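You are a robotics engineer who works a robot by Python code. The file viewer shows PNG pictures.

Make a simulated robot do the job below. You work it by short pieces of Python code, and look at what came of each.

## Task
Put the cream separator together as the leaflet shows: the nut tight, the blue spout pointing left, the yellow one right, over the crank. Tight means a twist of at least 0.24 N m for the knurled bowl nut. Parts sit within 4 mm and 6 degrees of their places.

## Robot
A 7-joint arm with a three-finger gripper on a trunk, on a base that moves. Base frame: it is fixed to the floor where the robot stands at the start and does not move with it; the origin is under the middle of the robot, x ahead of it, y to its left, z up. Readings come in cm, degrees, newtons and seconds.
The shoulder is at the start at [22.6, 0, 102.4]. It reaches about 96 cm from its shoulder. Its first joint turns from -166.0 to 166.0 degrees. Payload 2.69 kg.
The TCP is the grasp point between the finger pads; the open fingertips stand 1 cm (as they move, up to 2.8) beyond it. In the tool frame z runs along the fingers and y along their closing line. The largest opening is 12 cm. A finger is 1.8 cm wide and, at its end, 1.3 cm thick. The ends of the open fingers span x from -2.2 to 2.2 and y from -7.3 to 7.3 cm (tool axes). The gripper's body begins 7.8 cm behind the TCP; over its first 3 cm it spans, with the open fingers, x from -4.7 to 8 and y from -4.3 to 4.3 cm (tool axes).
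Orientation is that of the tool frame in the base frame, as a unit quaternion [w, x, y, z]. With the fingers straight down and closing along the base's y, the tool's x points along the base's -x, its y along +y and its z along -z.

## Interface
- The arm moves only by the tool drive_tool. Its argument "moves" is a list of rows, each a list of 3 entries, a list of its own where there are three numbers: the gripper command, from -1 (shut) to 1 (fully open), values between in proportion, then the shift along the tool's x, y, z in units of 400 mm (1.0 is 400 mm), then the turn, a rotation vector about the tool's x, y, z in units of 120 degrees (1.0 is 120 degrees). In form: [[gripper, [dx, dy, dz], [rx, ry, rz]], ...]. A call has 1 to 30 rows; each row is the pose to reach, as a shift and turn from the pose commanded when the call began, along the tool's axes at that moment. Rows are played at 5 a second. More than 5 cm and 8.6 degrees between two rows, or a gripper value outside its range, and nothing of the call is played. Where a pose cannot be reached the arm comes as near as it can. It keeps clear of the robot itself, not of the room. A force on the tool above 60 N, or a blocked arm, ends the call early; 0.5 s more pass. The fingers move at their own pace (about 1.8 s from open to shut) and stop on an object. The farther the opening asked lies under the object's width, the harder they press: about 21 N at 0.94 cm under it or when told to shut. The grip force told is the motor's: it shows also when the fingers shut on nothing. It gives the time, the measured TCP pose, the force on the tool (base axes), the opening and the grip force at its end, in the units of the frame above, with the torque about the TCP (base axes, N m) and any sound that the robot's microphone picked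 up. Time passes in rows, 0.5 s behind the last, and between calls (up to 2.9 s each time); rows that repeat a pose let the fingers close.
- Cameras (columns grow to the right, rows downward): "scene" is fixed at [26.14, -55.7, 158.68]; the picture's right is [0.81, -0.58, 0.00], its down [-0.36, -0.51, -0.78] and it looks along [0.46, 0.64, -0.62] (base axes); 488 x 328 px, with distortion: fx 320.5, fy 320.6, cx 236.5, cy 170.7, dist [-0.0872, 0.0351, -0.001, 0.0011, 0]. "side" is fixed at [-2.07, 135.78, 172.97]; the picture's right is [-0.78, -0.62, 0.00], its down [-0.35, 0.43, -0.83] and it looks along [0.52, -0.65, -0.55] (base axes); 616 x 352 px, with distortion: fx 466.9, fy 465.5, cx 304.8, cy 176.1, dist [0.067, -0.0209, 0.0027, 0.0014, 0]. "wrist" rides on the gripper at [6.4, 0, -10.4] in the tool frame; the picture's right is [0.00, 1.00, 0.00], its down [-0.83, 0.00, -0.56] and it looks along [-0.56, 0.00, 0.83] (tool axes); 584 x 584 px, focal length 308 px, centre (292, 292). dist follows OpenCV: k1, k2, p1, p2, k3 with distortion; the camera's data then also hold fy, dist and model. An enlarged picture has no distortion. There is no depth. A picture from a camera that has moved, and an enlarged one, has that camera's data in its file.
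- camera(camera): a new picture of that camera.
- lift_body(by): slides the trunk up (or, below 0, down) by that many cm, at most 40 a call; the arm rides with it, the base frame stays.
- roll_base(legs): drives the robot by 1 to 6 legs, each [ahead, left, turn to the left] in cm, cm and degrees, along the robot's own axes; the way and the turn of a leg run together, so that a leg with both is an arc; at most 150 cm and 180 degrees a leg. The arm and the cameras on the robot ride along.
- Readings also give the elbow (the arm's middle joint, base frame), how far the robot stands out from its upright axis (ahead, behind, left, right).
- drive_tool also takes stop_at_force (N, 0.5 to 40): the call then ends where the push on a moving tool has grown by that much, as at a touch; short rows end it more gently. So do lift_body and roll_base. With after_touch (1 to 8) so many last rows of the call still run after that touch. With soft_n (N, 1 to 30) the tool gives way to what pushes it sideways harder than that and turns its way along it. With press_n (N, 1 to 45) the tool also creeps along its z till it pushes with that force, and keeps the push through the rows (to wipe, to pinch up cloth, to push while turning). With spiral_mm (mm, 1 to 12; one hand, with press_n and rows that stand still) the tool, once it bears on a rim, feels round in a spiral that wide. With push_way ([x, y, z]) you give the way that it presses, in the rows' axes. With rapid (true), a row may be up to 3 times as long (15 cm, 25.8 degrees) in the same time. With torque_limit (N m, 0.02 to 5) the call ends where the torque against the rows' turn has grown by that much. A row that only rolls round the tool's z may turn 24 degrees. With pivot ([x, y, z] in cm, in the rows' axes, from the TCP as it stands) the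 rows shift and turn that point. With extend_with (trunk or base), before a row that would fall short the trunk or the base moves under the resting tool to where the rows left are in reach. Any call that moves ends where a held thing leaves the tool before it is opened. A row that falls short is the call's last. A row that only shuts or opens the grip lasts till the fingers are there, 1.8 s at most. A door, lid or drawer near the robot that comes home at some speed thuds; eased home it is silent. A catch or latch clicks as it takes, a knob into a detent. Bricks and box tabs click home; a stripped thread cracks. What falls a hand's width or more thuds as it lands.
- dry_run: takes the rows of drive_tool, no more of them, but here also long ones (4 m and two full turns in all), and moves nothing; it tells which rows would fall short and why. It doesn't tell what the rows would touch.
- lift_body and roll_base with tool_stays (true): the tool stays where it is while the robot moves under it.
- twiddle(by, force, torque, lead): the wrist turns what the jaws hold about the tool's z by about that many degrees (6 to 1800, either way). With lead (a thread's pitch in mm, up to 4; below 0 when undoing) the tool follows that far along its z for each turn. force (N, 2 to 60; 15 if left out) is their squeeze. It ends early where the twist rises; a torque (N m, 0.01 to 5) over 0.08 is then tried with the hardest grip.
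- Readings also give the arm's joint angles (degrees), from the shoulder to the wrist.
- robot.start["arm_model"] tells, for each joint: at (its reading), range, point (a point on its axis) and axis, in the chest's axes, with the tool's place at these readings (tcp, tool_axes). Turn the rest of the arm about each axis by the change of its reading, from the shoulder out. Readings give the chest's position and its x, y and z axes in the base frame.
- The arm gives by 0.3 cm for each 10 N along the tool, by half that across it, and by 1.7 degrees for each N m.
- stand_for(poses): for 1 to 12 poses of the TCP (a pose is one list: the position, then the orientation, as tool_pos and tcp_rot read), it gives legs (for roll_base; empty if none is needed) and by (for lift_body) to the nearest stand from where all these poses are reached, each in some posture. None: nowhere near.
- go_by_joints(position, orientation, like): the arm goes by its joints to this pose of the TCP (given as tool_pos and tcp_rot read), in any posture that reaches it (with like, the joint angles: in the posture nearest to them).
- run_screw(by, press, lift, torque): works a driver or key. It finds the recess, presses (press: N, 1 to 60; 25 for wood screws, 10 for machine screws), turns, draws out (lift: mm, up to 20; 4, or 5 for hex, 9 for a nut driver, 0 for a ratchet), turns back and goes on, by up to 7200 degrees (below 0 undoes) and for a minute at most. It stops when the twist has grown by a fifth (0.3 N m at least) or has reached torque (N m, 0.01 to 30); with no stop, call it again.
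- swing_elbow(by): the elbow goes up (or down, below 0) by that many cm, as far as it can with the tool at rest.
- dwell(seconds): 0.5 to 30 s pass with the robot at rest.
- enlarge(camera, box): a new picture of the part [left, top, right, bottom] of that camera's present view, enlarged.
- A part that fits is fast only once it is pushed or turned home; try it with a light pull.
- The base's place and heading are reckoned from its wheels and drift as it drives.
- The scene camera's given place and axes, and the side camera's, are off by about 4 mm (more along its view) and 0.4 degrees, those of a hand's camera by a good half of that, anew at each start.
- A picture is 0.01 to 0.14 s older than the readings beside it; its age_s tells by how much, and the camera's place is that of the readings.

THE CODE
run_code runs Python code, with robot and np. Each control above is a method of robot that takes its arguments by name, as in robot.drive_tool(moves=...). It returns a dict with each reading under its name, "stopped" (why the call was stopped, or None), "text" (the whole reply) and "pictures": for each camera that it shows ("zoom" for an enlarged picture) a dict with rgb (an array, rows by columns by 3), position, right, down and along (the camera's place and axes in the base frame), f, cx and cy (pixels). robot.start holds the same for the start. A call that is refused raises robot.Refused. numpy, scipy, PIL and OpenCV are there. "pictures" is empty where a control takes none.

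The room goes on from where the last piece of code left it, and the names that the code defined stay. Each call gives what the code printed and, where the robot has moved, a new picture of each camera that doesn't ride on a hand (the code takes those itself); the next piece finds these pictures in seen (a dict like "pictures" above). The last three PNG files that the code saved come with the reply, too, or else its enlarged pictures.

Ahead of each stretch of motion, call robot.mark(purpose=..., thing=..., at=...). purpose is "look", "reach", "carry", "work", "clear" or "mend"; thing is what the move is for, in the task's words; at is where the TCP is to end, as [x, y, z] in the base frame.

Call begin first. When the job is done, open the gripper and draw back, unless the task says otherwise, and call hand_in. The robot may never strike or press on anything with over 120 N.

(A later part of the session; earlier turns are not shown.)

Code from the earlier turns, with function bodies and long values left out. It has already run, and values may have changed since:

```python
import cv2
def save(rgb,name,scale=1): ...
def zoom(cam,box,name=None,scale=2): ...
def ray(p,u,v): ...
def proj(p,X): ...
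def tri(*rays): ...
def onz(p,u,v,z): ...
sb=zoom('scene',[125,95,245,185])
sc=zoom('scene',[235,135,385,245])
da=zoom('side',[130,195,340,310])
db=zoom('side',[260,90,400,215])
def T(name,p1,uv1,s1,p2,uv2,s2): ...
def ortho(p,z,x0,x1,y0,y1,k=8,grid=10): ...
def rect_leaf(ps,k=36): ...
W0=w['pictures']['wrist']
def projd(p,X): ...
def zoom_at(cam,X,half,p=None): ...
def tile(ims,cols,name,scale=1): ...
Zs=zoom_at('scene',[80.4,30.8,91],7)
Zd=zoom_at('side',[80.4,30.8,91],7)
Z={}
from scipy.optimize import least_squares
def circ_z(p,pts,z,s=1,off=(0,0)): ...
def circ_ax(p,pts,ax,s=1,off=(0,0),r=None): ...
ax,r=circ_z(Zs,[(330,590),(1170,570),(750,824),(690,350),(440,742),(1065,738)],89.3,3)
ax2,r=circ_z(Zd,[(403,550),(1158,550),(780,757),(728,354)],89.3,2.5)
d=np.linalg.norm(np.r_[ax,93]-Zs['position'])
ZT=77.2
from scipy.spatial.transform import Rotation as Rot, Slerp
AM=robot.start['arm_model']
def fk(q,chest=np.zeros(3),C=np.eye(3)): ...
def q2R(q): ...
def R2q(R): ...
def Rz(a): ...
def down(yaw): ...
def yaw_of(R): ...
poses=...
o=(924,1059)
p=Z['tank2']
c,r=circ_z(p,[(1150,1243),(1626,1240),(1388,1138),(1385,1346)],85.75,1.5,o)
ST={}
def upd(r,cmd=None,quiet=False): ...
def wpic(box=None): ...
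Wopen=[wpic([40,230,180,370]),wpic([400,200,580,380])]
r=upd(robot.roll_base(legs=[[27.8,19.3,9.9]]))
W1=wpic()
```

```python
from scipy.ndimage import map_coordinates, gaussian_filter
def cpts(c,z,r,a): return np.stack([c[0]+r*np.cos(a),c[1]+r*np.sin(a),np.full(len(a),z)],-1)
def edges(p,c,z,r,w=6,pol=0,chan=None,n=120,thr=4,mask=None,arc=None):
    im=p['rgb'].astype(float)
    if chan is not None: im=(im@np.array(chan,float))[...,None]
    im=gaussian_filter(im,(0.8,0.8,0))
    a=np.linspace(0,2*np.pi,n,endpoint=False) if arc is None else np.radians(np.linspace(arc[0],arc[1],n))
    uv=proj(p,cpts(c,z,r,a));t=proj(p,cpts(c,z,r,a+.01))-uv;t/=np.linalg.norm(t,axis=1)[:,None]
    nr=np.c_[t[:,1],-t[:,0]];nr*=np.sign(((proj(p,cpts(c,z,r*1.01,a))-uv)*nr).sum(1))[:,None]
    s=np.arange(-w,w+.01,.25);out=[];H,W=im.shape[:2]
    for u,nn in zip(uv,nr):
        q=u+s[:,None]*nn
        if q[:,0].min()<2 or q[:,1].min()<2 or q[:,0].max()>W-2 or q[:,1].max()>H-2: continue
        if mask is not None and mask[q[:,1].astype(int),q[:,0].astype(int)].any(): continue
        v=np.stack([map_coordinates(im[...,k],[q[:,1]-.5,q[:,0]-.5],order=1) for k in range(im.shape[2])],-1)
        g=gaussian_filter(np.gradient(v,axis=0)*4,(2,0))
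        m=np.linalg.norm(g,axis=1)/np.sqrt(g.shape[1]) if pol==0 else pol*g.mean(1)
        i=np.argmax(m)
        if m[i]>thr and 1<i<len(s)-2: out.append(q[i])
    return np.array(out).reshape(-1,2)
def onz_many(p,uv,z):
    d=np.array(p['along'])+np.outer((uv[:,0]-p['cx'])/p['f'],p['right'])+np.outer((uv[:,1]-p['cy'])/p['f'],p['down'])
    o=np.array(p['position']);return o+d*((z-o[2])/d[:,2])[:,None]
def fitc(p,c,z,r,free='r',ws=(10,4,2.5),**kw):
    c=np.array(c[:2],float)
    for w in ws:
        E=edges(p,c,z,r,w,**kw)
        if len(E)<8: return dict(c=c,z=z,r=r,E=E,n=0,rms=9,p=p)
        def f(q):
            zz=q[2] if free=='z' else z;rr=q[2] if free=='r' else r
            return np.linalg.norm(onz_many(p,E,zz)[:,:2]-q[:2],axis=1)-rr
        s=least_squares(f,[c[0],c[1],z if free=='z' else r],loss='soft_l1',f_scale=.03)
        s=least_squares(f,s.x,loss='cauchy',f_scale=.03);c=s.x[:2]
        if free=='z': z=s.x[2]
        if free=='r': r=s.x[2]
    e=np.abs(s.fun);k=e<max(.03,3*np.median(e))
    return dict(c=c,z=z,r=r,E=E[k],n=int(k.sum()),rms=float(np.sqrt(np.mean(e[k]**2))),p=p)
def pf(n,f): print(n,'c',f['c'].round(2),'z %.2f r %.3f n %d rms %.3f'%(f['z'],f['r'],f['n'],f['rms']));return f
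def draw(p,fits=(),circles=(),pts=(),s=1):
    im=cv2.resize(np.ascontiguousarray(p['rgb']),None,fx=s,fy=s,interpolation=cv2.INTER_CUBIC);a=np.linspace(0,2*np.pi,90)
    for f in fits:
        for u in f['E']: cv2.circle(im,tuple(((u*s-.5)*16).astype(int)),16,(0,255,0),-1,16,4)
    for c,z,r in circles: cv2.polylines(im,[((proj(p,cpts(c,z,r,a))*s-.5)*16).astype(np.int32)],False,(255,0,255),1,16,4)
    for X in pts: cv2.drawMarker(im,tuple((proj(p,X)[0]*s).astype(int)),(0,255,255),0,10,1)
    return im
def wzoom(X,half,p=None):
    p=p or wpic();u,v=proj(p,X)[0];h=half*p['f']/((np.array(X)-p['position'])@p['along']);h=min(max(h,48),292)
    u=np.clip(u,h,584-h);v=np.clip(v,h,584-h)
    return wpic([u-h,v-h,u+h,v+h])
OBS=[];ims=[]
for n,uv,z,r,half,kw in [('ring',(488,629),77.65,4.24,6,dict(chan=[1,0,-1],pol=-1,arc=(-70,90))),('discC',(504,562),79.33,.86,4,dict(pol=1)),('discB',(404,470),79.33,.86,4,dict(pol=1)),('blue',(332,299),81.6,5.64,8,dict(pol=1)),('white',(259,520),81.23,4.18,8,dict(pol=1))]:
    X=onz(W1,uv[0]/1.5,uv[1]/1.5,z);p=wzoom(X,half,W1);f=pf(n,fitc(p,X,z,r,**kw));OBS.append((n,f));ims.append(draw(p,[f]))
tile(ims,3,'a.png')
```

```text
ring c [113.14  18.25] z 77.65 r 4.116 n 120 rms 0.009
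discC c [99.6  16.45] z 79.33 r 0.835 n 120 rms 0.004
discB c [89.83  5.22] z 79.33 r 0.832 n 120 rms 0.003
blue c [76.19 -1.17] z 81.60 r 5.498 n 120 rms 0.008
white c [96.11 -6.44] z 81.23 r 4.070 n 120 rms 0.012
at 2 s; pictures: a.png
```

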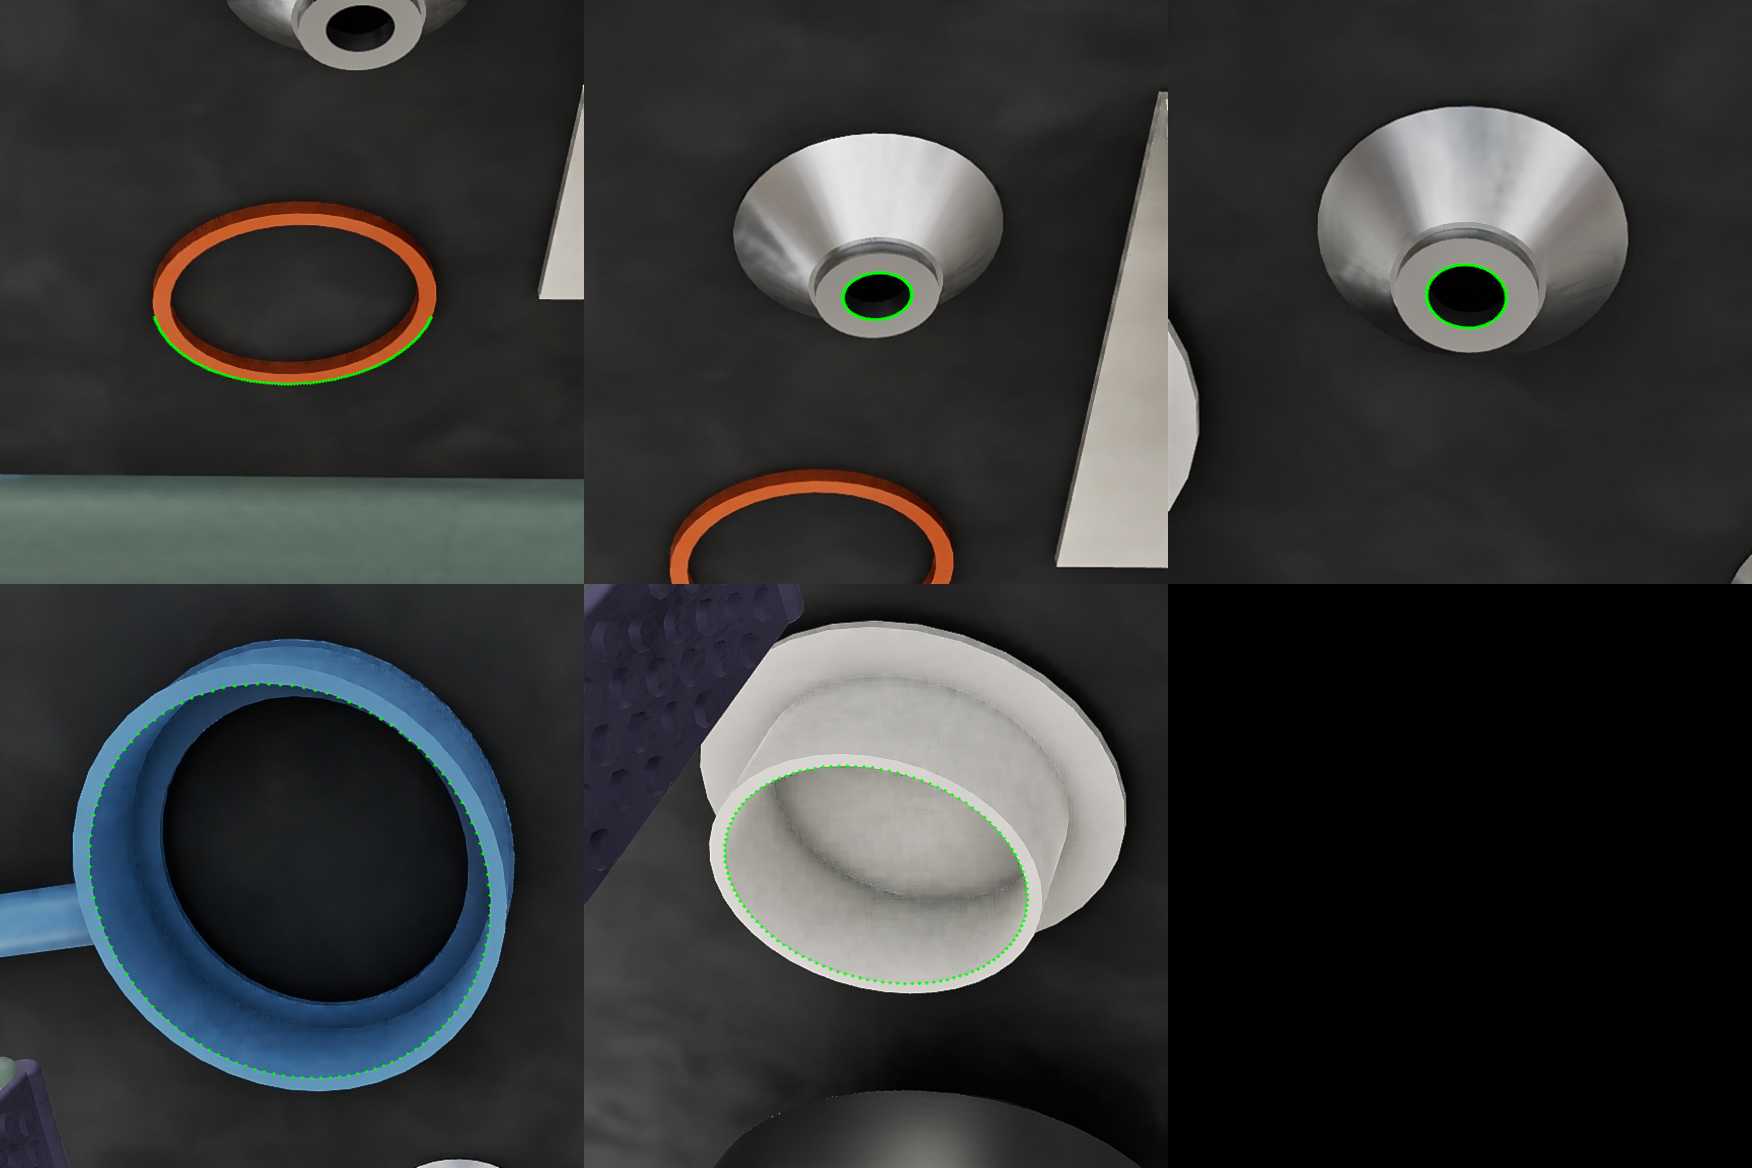

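```python
def plan(wps,blend=6,vmax=4.2,wmax=7.5,acc=1.3,vend=None):
    # wps: list of (pos,R,opening); R or opening None = interpolated
    P=[ST['cp']]+[np.array(w[0],float) for w in wps];Rs=[ST['cR']]+[w[1] for w in wps];G=[ST['g']]+[w[2] if len(w)>2 else None for w in wps]
    n=len(P);L=np.r_[0,np.cumsum([max(np.linalg.norm(P[i+1]-P[i]),1e-3) for i in range(n-1)])]
    if Rs[-1] is None: Rs[-1]=[R for R in Rs if R is not None][-1]
    if G[-1] is None: G[-1]=[g for g in G if g is not None][-1]
    s=np.linspace(0,L[-1],1500);X=np.stack([np.interp(s,L,np.array(P)[:,k]) for k in range(3)],-1)
    for i in range(1,n-1):
        b=blend[i-1] if hasattr(blend,'__len__') else blend
        a=min(b,(L[i]-L[i-1])*(.5 if i>1 else 1));c=min(b*2,(L[i+1]-L[i])*(.5 if i<n-2 else 1));c=min(c,b) if abs((P[i+1]-P[i])[2])>.9*(L[i+1]-L[i]) else c
        if abs((P[i]-P[i-1])[2])<.9*(L[i]-L[i-1]): a=min(2*b,(L[i]-L[i-1])*(.5 if i>1 else 1))
        A=P[i]+(P[i-1]-P[i])*a/(L[i]-L[i-1]);Cc=P[i]+(P[i+1]-P[i])*c/(L[i+1]-L[i]);m=(s>L[i]-a)&(s<L[i]+c);t=((s[m]-L[i]+a)/(a+c))[:,None]
        X[m]=(1-t)**2*A+2*t*(1-t)*P[i]+t*t*Cc
    ki=[i for i in range(n) if Rs[i] is not None];RR=Slerp(L[ki],Rot.from_matrix([Rs[i] for i in ki]))
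    gi=[i for i in range(n) if G[i] is not None];Q=RR(s)
    d=np.maximum(np.linalg.norm(np.diff(X,axis=0),axis=1)/vmax,np.degrees((Q[1:]*Q[:-1].inv()).magnitude())/wmax)+1e-9
    Dd=np.r_[0,np.cumsum(d)];tot=Dd[-1];a=acc/vmax
    N=1
    while True:
        v=np.minimum(1,np.minimum(a*(np.arange(N)+.8),a*(N-np.arange(N)-.3)))
        if v.sum()>=tot: break
        N+=1
    sk=np.clip(np.interp(np.cumsum(v)/v.sum()*tot,Dd,s),0,L[-1])
    return [(np.array([np.interp(x,s,X[:,k]) for k in range(3)]),RR(x).as_matrix(),float(np.interp(x,L[gi],[G[i] for i in gi]))) for x in sk]
def rows_of(path):
    p0,R0=ST['cp'],ST['cR']
    return [[float(np.clip(g/6-1,-1,1)),(R0.T@(p-p0)/40).tolist(),(Rot.from_matrix(R0.T@R).as_rotvec(degrees=True)/120).tolist()] for p,R,g in path]
def play(path,**kw):
    for i in range(0,len(path),30):
        seg=path[i:i+30];r=robot.drive_tool(moves=rows_of(seg),**kw);ST['g']=seg[-1][2]
        upd(r,None if ('press_n' in kw or 'soft_n' in kw) else (seg[-1][0],seg[-1][1]))
        if r['stopped']: break
    return r
def go(wps,blend=6,vmax=4.2,wmax=7.5,acc=1.3,check=True,**kw):
    path=plan(wps,blend,vmax,wmax,acc)
    if check:
        t=robot.dry_run(moves=rows_of(path[::-1][::-(-len(path)//30)][::-1]))['text']
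        if 'every row is in reach' not in t: print(t);raise RuntimeError('reach')
    return play(path,**kw)
robot.mark(purpose='reach',thing='sealing ring',at=[113.5,18.0,87])
r=go([((108,13.5,95),None,10.),((113.5,18.0,87),down(85),10.)])
print(r['text'],r['pictures'].keys())
W2=wpic();save(W2['rgb'],'a.png',1.5)
tile([zoom_at('scene',[111,21,97],20)['rgb'],zoom_at('side',[111,21,100],18)['rgb']],2,'b.png',1.5)
```

```text
t 5.7 stop None pos [113.46, 18.29, 87.08] yaw 85.1 z [-0.0027  0.0029 -1.    ] F [0.7, -0.2, -0.3] T [-0.03, 0.01, 0.03] open 10.06 0.0
  q [45.9, 97.0, -88.0, 58.5, 95.1, -95.4, -62.0] elbow [79.2, 7.43, 106.9] base [26.1, 21.75, 9.6] chest [38.3, 23.94, 102.41]
   {"joints allow a turn about the tool's z of": [230.0, -110.0]}
time: 5.7
tool_pos: [113.46, 18.29, 87.08]
tcp_rot: [0.0, -0.676, 0.737, 0.002]
wrist_force: [0.7, -0.2, -0.3]
ft_torque: [-0.03, 0.01, 0.03]
opening: 10.06
finger_force: 0.0
joint angles: [45.9, 97.0, -88.0, 58.5, 95.1, -95.4, -62.0]
elbow: [79.2, 7.43, 106.9]
joints allow a turn about the tool's z of: [230.0, -110.0]
trunk travel left (down, up): [-60.1, 1.2]
robot x, y, heading: [26.1, 21.75, 9.6]
stands out: [92.8, 30.6, 30.6, 30.6]
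chest position: [38.3, 23.94, 102.41]
chest axes: [[0.985, 0.1724, 0.0], [-0.1724, 0.985, 0.0], [0.0, 0.0, 1.0]] dict_keys([])
at 6 s; pictures: scene, side, a.png, b.png
```

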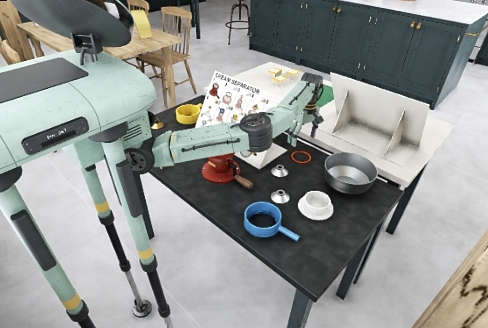

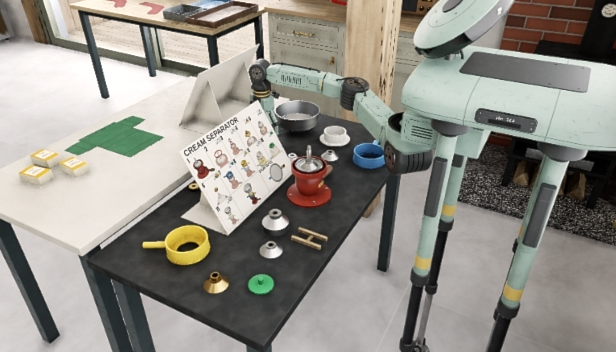

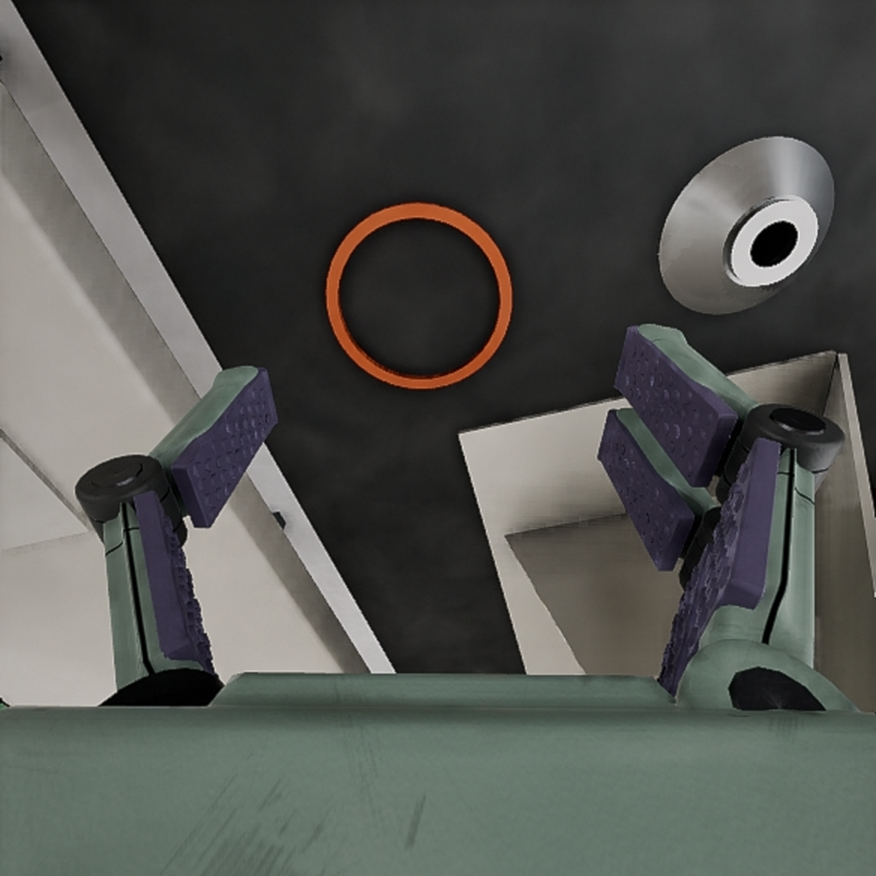

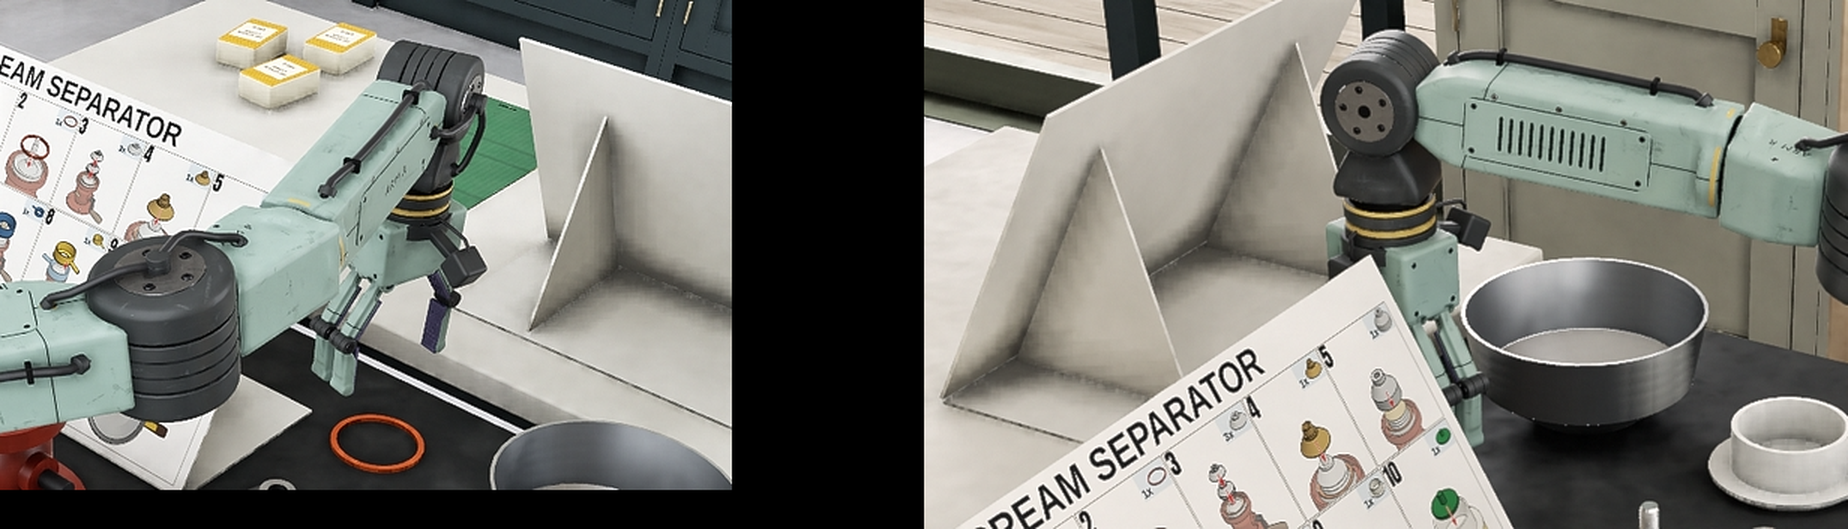

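```python
LOG=[(robot.start,W0)]
def chk(r,w,chest=None):
    C=np.array(r['chest axes']).T;p,R,_=fk(r['joint angles'],np.array(r['chest position'] if chest is None else chest),C)
    Rc=np.array([w['right'],w['down'],w['along']]).T;Rr=q2R(r['tcp_rot'])
    print('fk',p.round(2),'read',r['tool_pos'],'cam in fk',(R.T@(w['position']-p)).round(2),Rot.from_matrix(R.T@Rc).as_euler('zyx',degrees=True).round(2),'cam in read',(Rr.T@(w['position']-r['tool_pos'])).round(2),Rot.from_matrix(Rr.T@Rc).as_euler('zyx',degrees=True).round(2))
chk(robot.start,W0);chk(ST['r'],W2)
r1=dict(ST['r']);r1.update({'joint angles':robot.start['joint angles'],'tool_pos':W1['tp'],'tcp_rot':R2q(W1['tR'])});chk(r1,W1)
print([wpic()['position'] for i in range(2)])
ims=[]
for n,uv,z,r,half,kw in [('ring',(419,293),77.65,4.2,6,dict(chan=[1,0,-1],pol=-1)),('discC',(774,243),79.33,.85,4,dict(pol=1))]:
    X=onz(W2,uv[0]/1.5,uv[1]/1.5,z);p=wzoom(X,half,W2);f=pf(n,fitc(p,X,z,r,ws=(20,6,2.5),**kw));OBS.append((n,f));ims.append(draw(p,[f]))
for n in ['ring','discC']:
    rs=[]
    for m,f in OBS:
        if m==n: d=np.r_[f['c'],f['z']]-f['p']['position'];rs.append((f['p']['position'],d/np.linalg.norm(d)))
    print(n,tri(*rs))
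W10=[wpic([90,230,230,370]),wpic([370,200,560,390])]
tile(ims+[W10[0]['rgb'],W10[1]['rgb'],Wopen[0]['rgb'],Wopen[1]['rgb']],2,'a.png',1.3)
G1=zoom_at('scene',[113.5,18.3,88],7);save(G1['rgb'],'b.png',3)
```

```text
fk [ 42.43 -24.62 100.08] read [42.43, -24.52, 100.05] cam in fk [  6.26  -0.04 -10.5 ] [ 89.69 -33.76  -0.14] cam in read [  6.26  -0.13 -10.52] [ 89.78 -33.77  -0.1 ]
fk [113.45  18.28  87.05] read [113.46, 18.29, 87.08] cam in fk [  6.42  -0.18 -10.39] [ 8.968e+01 -3.388e+01 -6.000e-02] cam in read [  6.43  -0.15 -10.36] [ 89.87 -33.85   0.1 ]
fk [71.89  4.88 99.99] read [71.88  4.66 99.96] cam in fk [  6.38  -0.06 -10.45] [ 89.81 -33.73  -0.12] cam in read [  6.34   0.14 -10.47] [ 89.68 -33.74  -0.2 ]
[array([113.08,  11.84,  97.42]), array([113.08,  11.84,  97.42])]
ring c [114.43  18.22] z 77.65 r 4.001 n 120 rms 0.008
discC c [101.07  16.5 ] z 79.33 r 0.812 n 120 rms 0.002
ring (array([114.48768409,  18.59831194,  76.70681586]), [np.float64(0.06806331809057725), np.float64(0.06806331809056457)])
discC (array([100.50389598,  16.75468548,  78.49000933]), [np.float64(0.03723617573934763), np.float64(0.03723617573935281)])
at 6 s; pictures: b.png
```

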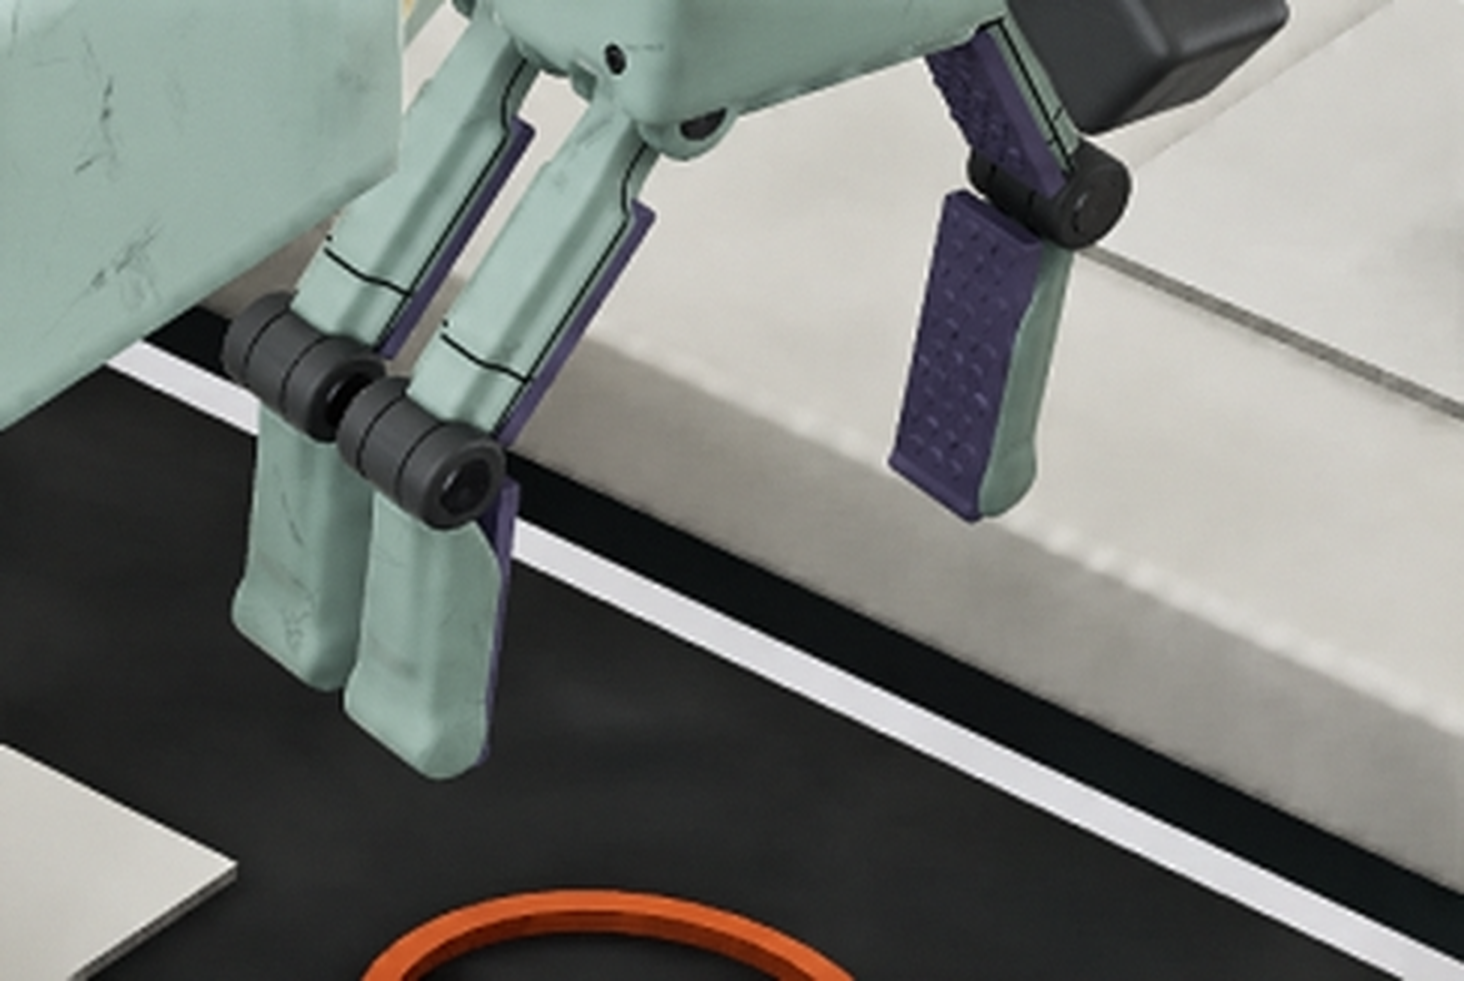

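```python
tile([W10[0]['rgb'],W10[1]['rgb']],2,'a.png',1.5);tile([Wopen[0]['rgb'],Wopen[1]['rgb']],2,'b.png',1.5);tile(ims,2,'c.png')
```

```text
at 6 s; pictures: a.png, b.png, c.png
```

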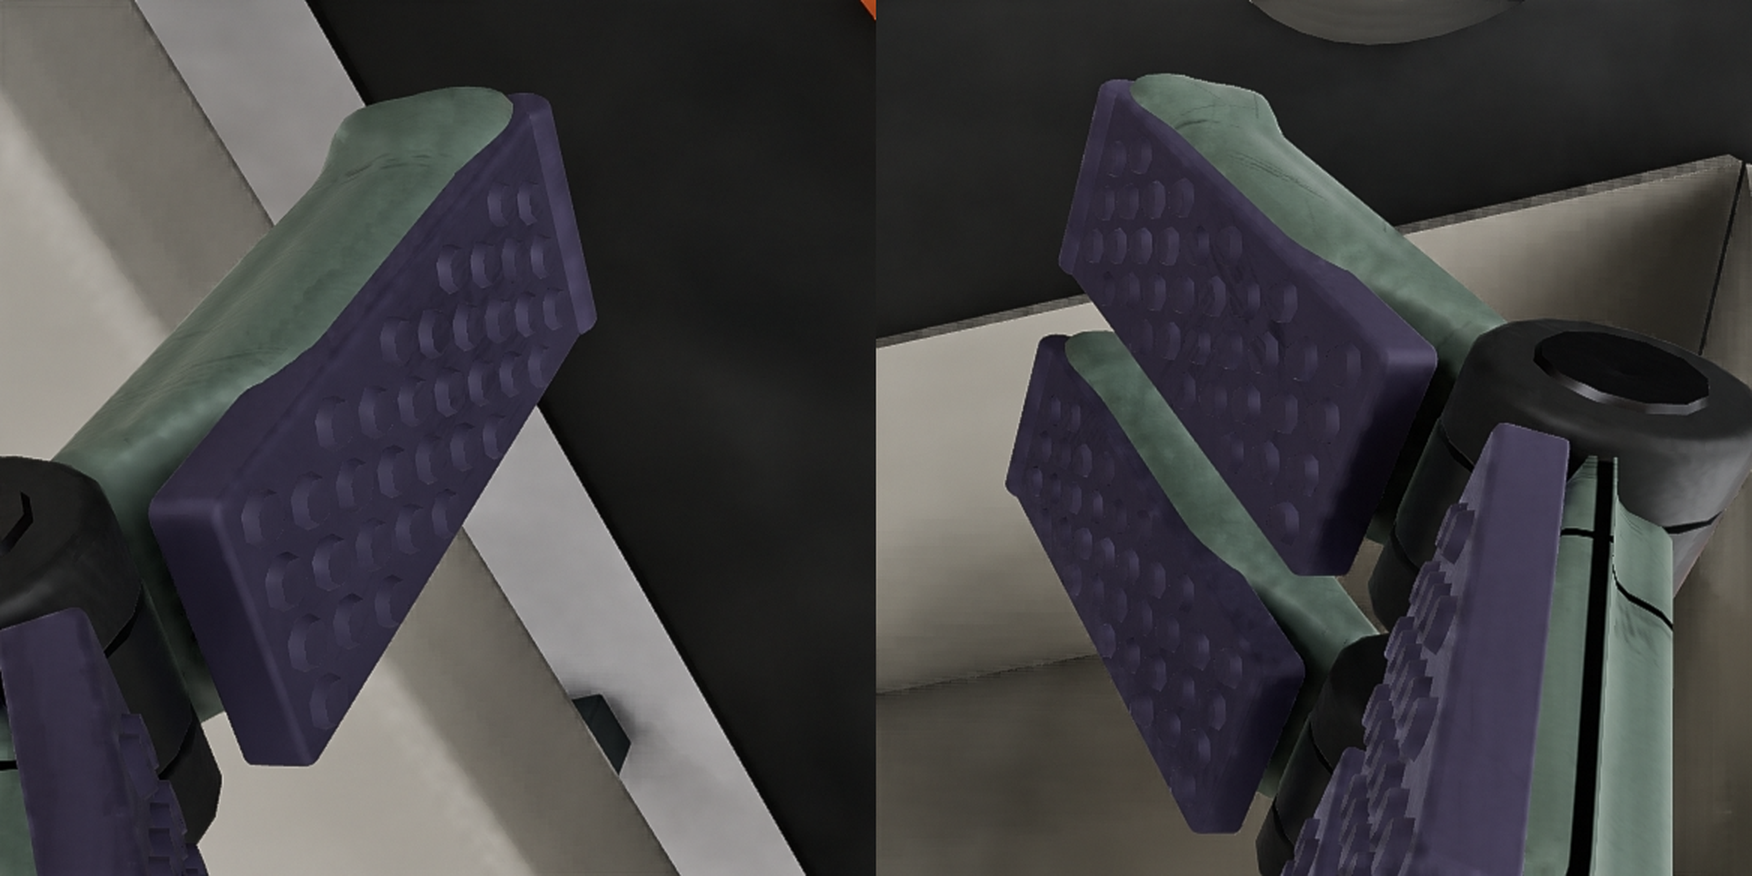

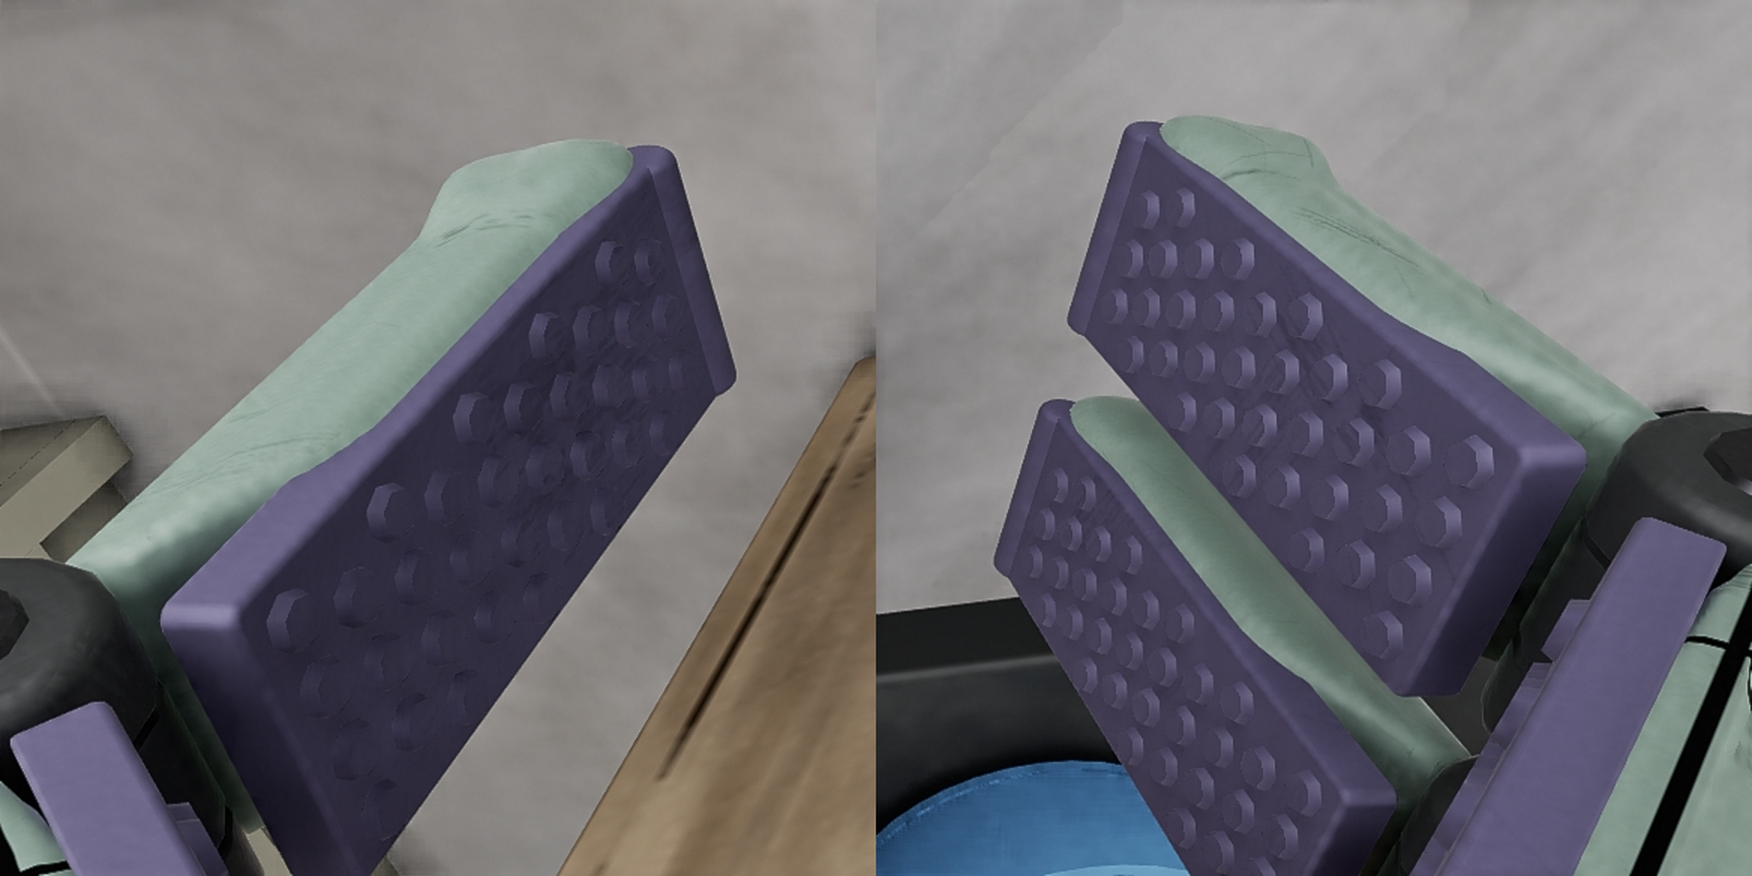

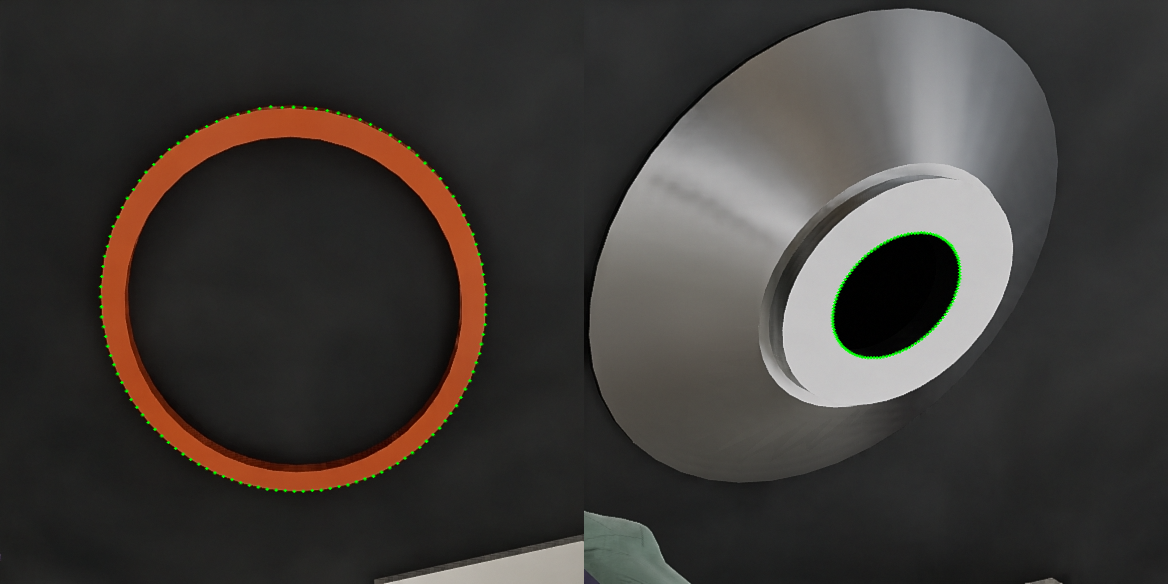

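```python
M_R=Rot.from_euler('zyx',[89.75,-33.79,-0.09],degrees=True).as_matrix();M_t=np.array([6.35,-0.08,-10.45])
def padobs(ps,th,fi):
    return [(ps[0],u/1.5,v/1.5) for u,v in th]+[(ps[1],(u-876)/1.5,v/1.5) for u,v in fi]
PO=[(12.0,padobs(Wopen,[(670,151),(737,381)],[(1126,126),(1067,322),(1041,404),(993,566)])),(10.03,padobs(W10,[(547,98),(597,323)],[(1101,84),(1059,264),(1041,340),(1005,486)]))]
def padres(t,Rm,w,s,op,z,ob):
    X=np.array([[w,-op/2,z],[-w,-op/2,z],[s+w,op/2,z],[s-w,op/2,z],[-s+w,op/2,z],[-s-w,op/2,z]]);Y=(X-t)@Rm;e=[]
    for y,(p,u,v) in zip(Y,ob): e+=[(y[0]/y[2]-(u-p['cx'])/p['f'])*y[2],(y[1]/y[2]-(v-p['cy'])/p['f'])*y[2]]
    return np.array(e)
def f(q):
    t=M_t+q[:3];Rm=M_R@Rot.from_rotvec(q[3:6],degrees=True).as_matrix()
    return np.r_[padres(t,Rm,q[6],q[7],PO[0][0],0.98,PO[0][1])/.015,padres(t,Rm,q[6],q[7],PO[1][0],q[8],PO[1][1])/.015,q[:3]/.25,q[3:6]/.25]
s=least_squares(f,[0]*6+[.87,1.3,1.8]);print(s.x.round(3),s.fun.round(1),np.sqrt(np.diag(np.linalg.inv(s.jac.T@s.jac))).round(3))
MC=s.x[:6].copy()
def corr(p,mc=None):
    mc=MC if mc is None else mc
    p=dict(p)
    if 'raw' not in p: p['raw']=(np.array(p['position']),np.array([p['right'],p['down'],p['along']]).T)
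    o,Rc=p['raw'];Rt=Rc@M_R.T;p['cp']=o-Rt@M_t;p['cR']=Rt
    p['position']=o+Rt@mc[:3];p['right'],p['down'],p['along']=(Rc@Rot.from_rotvec(mc[3:6],degrees=True).as_matrix()).T
    return p
def refit(f,p,z=None,r=None):
    def g(q):
        return np.linalg.norm(onz_many(p,f['E'],q[2] if z is None else z)[:,:2]-q[:2],axis=1)-(q[2] if r is None else r)
    return least_squares(g,[*f['c'],f['z'] if z is None else f['r']]).x.round(3)
for n,f in OBS:
    print(n,refit(f,corr(f['p']),r=dict(ring=4.19,discC=.85,discB=.85,blue=5.59,white=4.14)[n]))
```

```text
[ 0.24  -0.026  0.159  0.149 -0.072 -0.141  0.891  1.301  1.775] [ 0.4  0.3 -0.5 -0.2  0.9 -0.8 -0.1  0.7  0.5  0.4 -0.  -1.3  0.4  0.9
 -0.2 -0.6  0.5 -0.4 -0.6  0.6 -0.7 -0.2 -0.4  0.6  1.  -0.1  0.6  0.6
 -0.3 -0.6] [0.042 0.056 0.025 0.203 0.203 0.05  0.005 0.006 0.015]
ring [113.606  18.39   76.792]
discC [99.952 16.594 78.443]
discB [90.065  5.128 78.43 ]
blue [76.08  -1.391 80.947]
white [96.373 -6.729 80.513]
ring [114.535  18.227  76.533]
discC [100.544  16.41   78.273]
at 6 s; pictures: none, as the robot has not moved
```

```python
FIX=[];ims=[]
init=dict(ring=([113.68,18.49],77.7,4.24,dict(chan=[1,0,-1],pol=-1,arc=(-35,115))),discB=([89.97,5.36],79.33,.86,dict(pol=1)),discC=([100.0,16.85],79.33,.86,dict(pol=1)),discA=([71.9,60.6],79.33,.86,dict(pol=1)),blue=([76.11,-1.1],81.6,5.64,dict(pol=1)),white=([96.4,-6.41],81.23,4.18,dict(pol=1)),hin=([80.75,30.98],89.3,5.66,dict(chan=[1,0,0],pol=1)),hood=([77.85,51.44],83.25,.88,dict(pol=1)),brass=([74.8,80.39],80.46,.86,dict(pol=1)),yellow=([91.16,76.81],82,5.7,dict(pol=1)))
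def addfix(n,cam,p,c=None,z=None):
    c0,z0,r,kw=init[n];f=pf(n+' '+cam,fitc(p,c0 if c is None else c,z or z0,r,ws=(4,3,2),thr=2,**kw));FIX.append((n,cam,f));ims.append(draw(p,[f]))
for n,p in [('ring',Z['ring']),('discB',Z['discB']),('blue',Z['blue']),('white',Z['white']),('hin',Zs),('hood',Z['hood']),('brass',Z['brass']),('yellow',Z['yellow'])]: addfix(n,'scene',p)
addfix('discC','scene',zoom_at('scene',[100,16.8,79],4),onz(sc,380/2.5,236/2.5,79.33))
addfix('discA','scene',sb,onz(sb,467/2.5,417/2.5,79.33))
for n,p0,uv in [('discB',db,(617,347)),('discC',db,(403,367)),('discA',da,(824,308)),('hood',da,(849,120)),('brass',da,(496,485)),('white',db,(645,230)),('blue',db,(840,342)),('yellow',da,(329,273))]:
    X=onz(p0,uv[0]/2,uv[1]/2,init[n][1]);addfix(n,'side',zoom_at('side',X,6),X)
addfix('hin','side',Zd,[79.83,31.17])
tile(ims,4,'a.png',.7)
```

```text
ring scene c [113.66  18.52] z 77.70 r 4.195 n 120 rms 0.009
discB scene c [89.98  5.34] z 79.33 r 0.853 n 120 rms 0.006
blue scene c [76.09 -1.14] z 81.60 r 5.634 n 120 rms 0.014
white scene c [96.39 -6.42] z 81.23 r 4.153 n 118 rms 0.012
hin scene c [80.69 30.98] z 89.30 r 5.655 n 115 rms 0.023
hood scene c [77.79 51.43] z 83.25 r 0.856 n 120 rms 0.008
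brass scene c [74.79 80.34] z 80.46 r 0.861 n 118 rms 0.011
yellow scene c [91.12 76.77] z 82.00 r 5.702 n 118 rms 0.033
discC scene c [99.93 16.85] z 79.33 r 0.855 n 120 rms 0.007
discA scene c [71.94 60.8 ] z 79.33 r 0.825 n 114 rms 0.011
discB side c [89.26  5.67] z 79.33 r 0.847 n 120 rms 0.006
discC side c [99.13 17.16] z 79.33 r 0.840 n 120 rms 0.007
discA side c [71.01 60.63] z 79.33 r 0.847 n 120 rms 0.004
hood side c [76.81 52.03] z 83.25 r 0.846 n 120 rms 0.006
brass side c [73.74 79.95] z 80.46 r 0.845 n 120 rms 0.004
white side c [95.82 -6.66] z 81.23 r 4.164 n 112 rms 0.013
blue side c [75.43 -1.03] z 81.60 r 5.640 n 97 rms 0.015
yellow side c [89.96 76.13] z 82.00 r 5.618 n 120 rms 0.011
hin side c [79.82 31.19] z 89.30 r 5.625 n 113 rms 0.014
at 6 s; pictures: a.png
```

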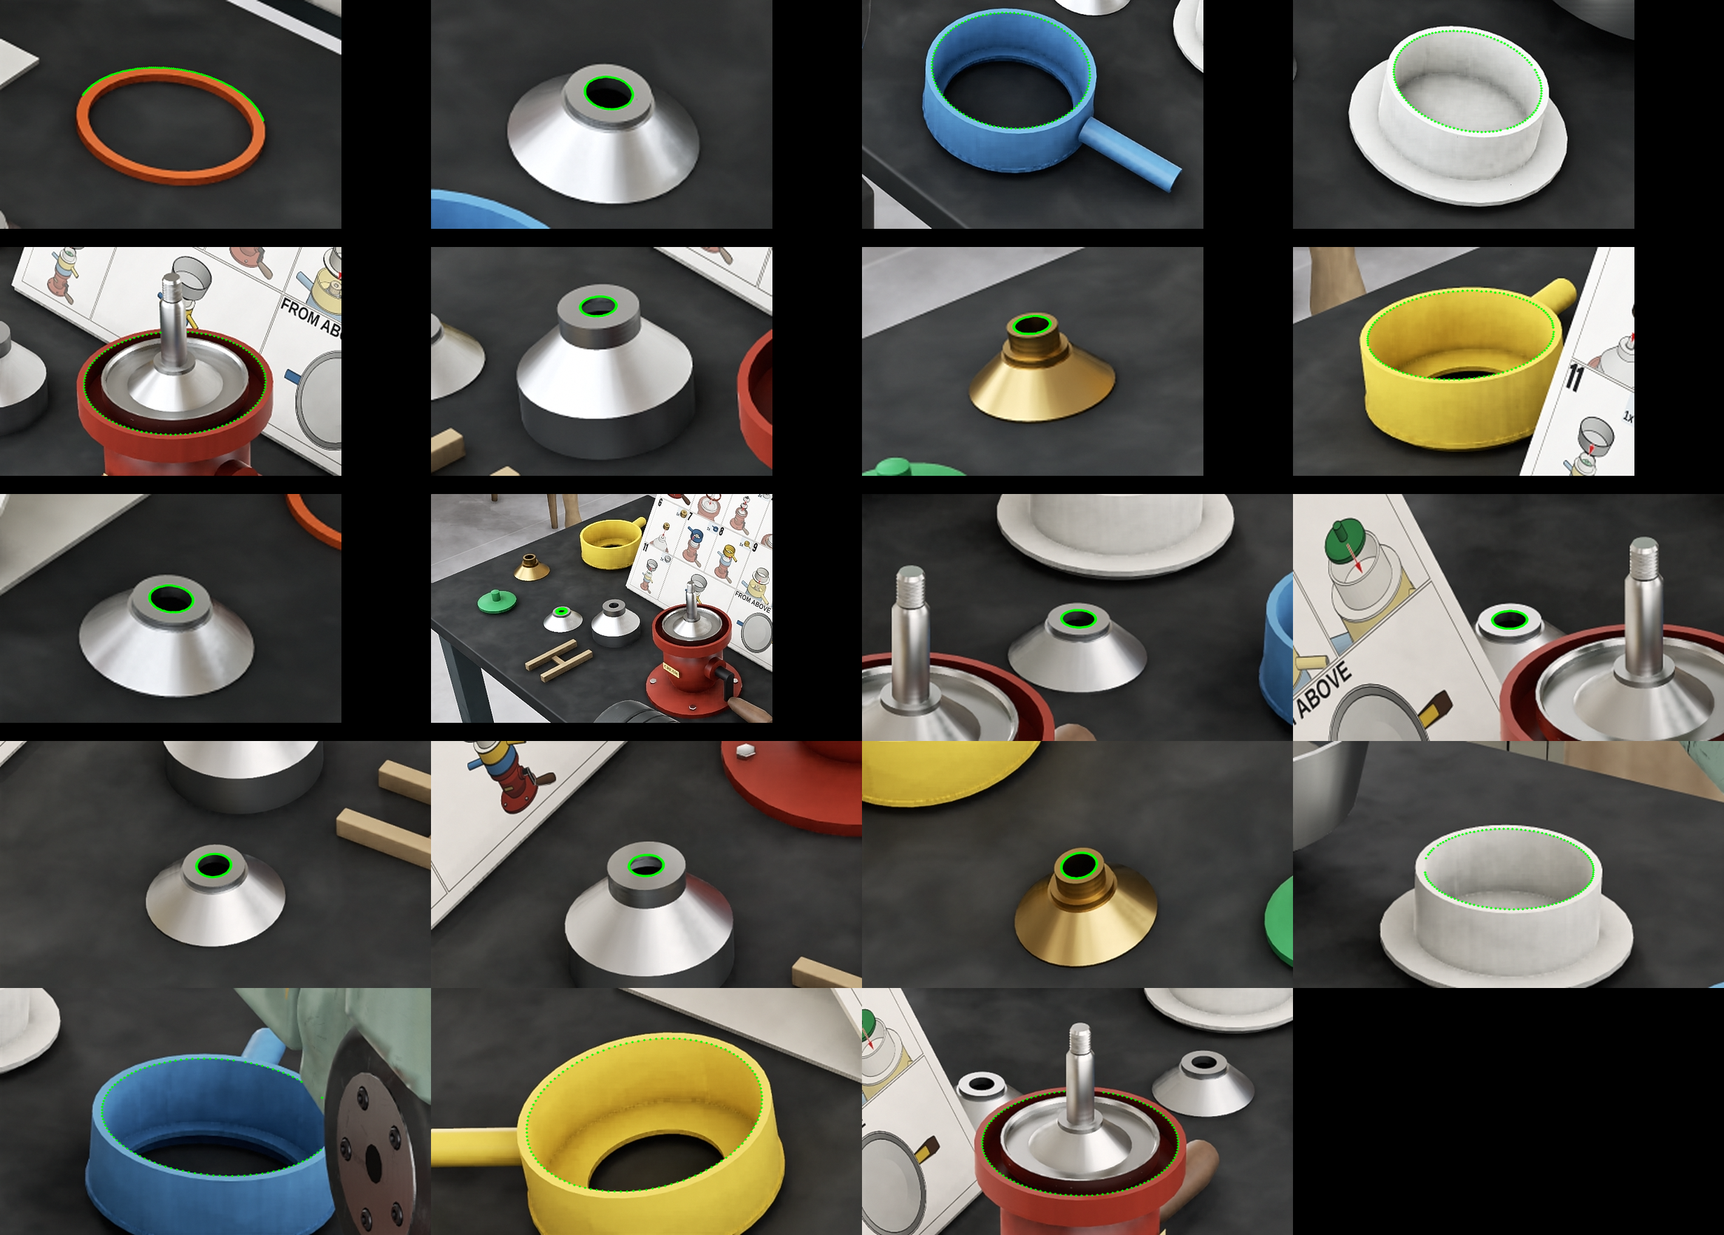

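```python
FC={'scene':np.zeros(6),'side':np.zeros(6)}
def fcorr(p,cam=None,q=None):
    p=dict(p)
    if 'raw' not in p: p['raw']=(np.array(p['position']),np.array([p['right'],p['down'],p['along']]).T)
    o,Rc=p['raw']
    if q is None: q=FC['scene' if o[1]<0 else 'side']
    p['position']=o+q[:3];p['right'],p['down'],p['along']=(Rot.from_rotvec(q[3:6],degrees=True).as_matrix()@Rc).T
    return p
def wnoise(p,q):
    Rn=Rot.from_rotvec(q[3:6],degrees=True).as_matrix();p=dict(p);p['position']=p['position']+q[:3]
    for k in ('right','down','along'): p[k]=Rn@p[k]
    return p
def bundle():
    names=list(init);stops=sorted({tuple(f['p']['tp']) for n,f in OBS})
    x0=np.r_[MC,.89,1.3,1.78,FC['scene'],FC['side'],np.zeros(6*len(stops)),np.concatenate([[*init[n][0],init[n][1],init[n][2]] for n in names])]
    k0=21+6*len(stops)
    def res(q):
        t=M_t+q[:3];Rm=M_R@Rot.from_rotvec(q[3:6],degrees=True).as_matrix()
        e=[padres(t,Rm,q[6],q[7],PO[0][0],0.98,PO[0][1])/.02,padres(t,Rm,q[6],q[7],PO[1][0],q[8],PO[1][1])/.02,q[:6]/.25,q[9:21]/.6,q[21:k0]/.06]
        Cc={n:q[k0+4*i:k0+4*i+4] for i,n in enumerate(names)}
        def ce(p,f,n,sig):
            E=f['E'][::max(1,len(f['E'])//16)];c=Cc[n];return (np.linalg.norm(onz_many(p,E,c[2])[:,:2]-c[:2],axis=1)-c[3])/sig
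        for n,cam,f in FIX: e.append(ce(fcorr(f['p'],q=q[9:15] if cam=='scene' else q[15:21]),f,n,.06))
        for n,f in OBS:
            i=stops.index(tuple(f['p']['tp']));e.append(ce(wnoise(corr(f['p'],q[:6]),q[21+6*i:27+6*i]),f,n,.03))
        e.append(np.r_[Cc['discA'][2]-Cc['discB'][2],Cc['discC'][2]-Cc['discB'][2]]/.01)
        w=corr(W2);X=w['cp']+np.array([[-.89,-5.02,1.78],[.89,-5.02,1.78]])@w['cR'].T
        e.append((proj(fcorr(G1,q=q[9:15]),X)-np.array([[888,465],[970,522]])/3).ravel()/2)
        return np.concatenate(e)
    s=least_squares(res,x0);q=s.x;sd=np.sqrt(np.diag(np.linalg.inv(s.jac.T@s.jac)))
    print('cost',s.cost,len(s.fun),s.fun[-4:].round(1));print('MC',q[:9].round(3));print('scene',q[9:15].round(2),'side',q[15:21].round(2));print(q[21:k0].reshape(-1,6).round(2))
    out={}
    for i,n in enumerate(names): out[n]=q[k0+4*i:k0+4*i+4];print(n,out[n].round(3),sd[k0+4*i:k0+4*i+4].round(2))
    return q,out
q,PART=bundle();MC=q[:6].copy();FC['scene']=q[9:15].copy();FC['side']=q[15:21].copy()
```

```text
cost 12.607890421675481 519 [ 0.3 -0.  -0.1 -0.1]
MC [ 0.245  0.038  0.162  0.124 -0.305 -0.134  0.891  1.299  1.774]
scene [-0.51 -0.36 -0.09 -0.41 -0.12 -0.08] side [-0.13  0.34 -0.05  0.16 -0.1   0.06]
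[[ 0.03 -0.05 -0.01 -0.03 -0.01 -0.03]
 [-0.02  0.04  0.02  0.01  0.01 -0.01]]
ring [114.565  18.388  76.181   4.266] [0.06 0.06 0.09 0.02]
discB [90.402  4.971 78.073  0.859] [0.05 0.04 0.06 0.01]
discC [100.418  16.535  78.073   0.857] [0.05 0.05 0.06 0.  ]
discA [71.993 60.406 78.074  0.84 ] [0.09 0.11 0.06 0.01]
blue [76.295 -1.603 80.474  5.685] [0.05 0.05 0.06 0.01]
white [96.704 -7.017 80.273  4.186] [0.06 0.05 0.06 0.01]
hin [80.847 30.695 88.173  5.679] [0.06 0.07 0.05 0.01]
hood [78.081 51.46  81.774  0.86 ] [0.08 0.09 0.06 0.01]
brass [74.823 79.898 79.17   0.859] [0.11 0.14 0.07 0.01]
yellow [91.116 76.126 80.881  5.684] [0.1  0.13 0.07 0.01]
at 6 s; pictures: none, as the robot has not moved
```

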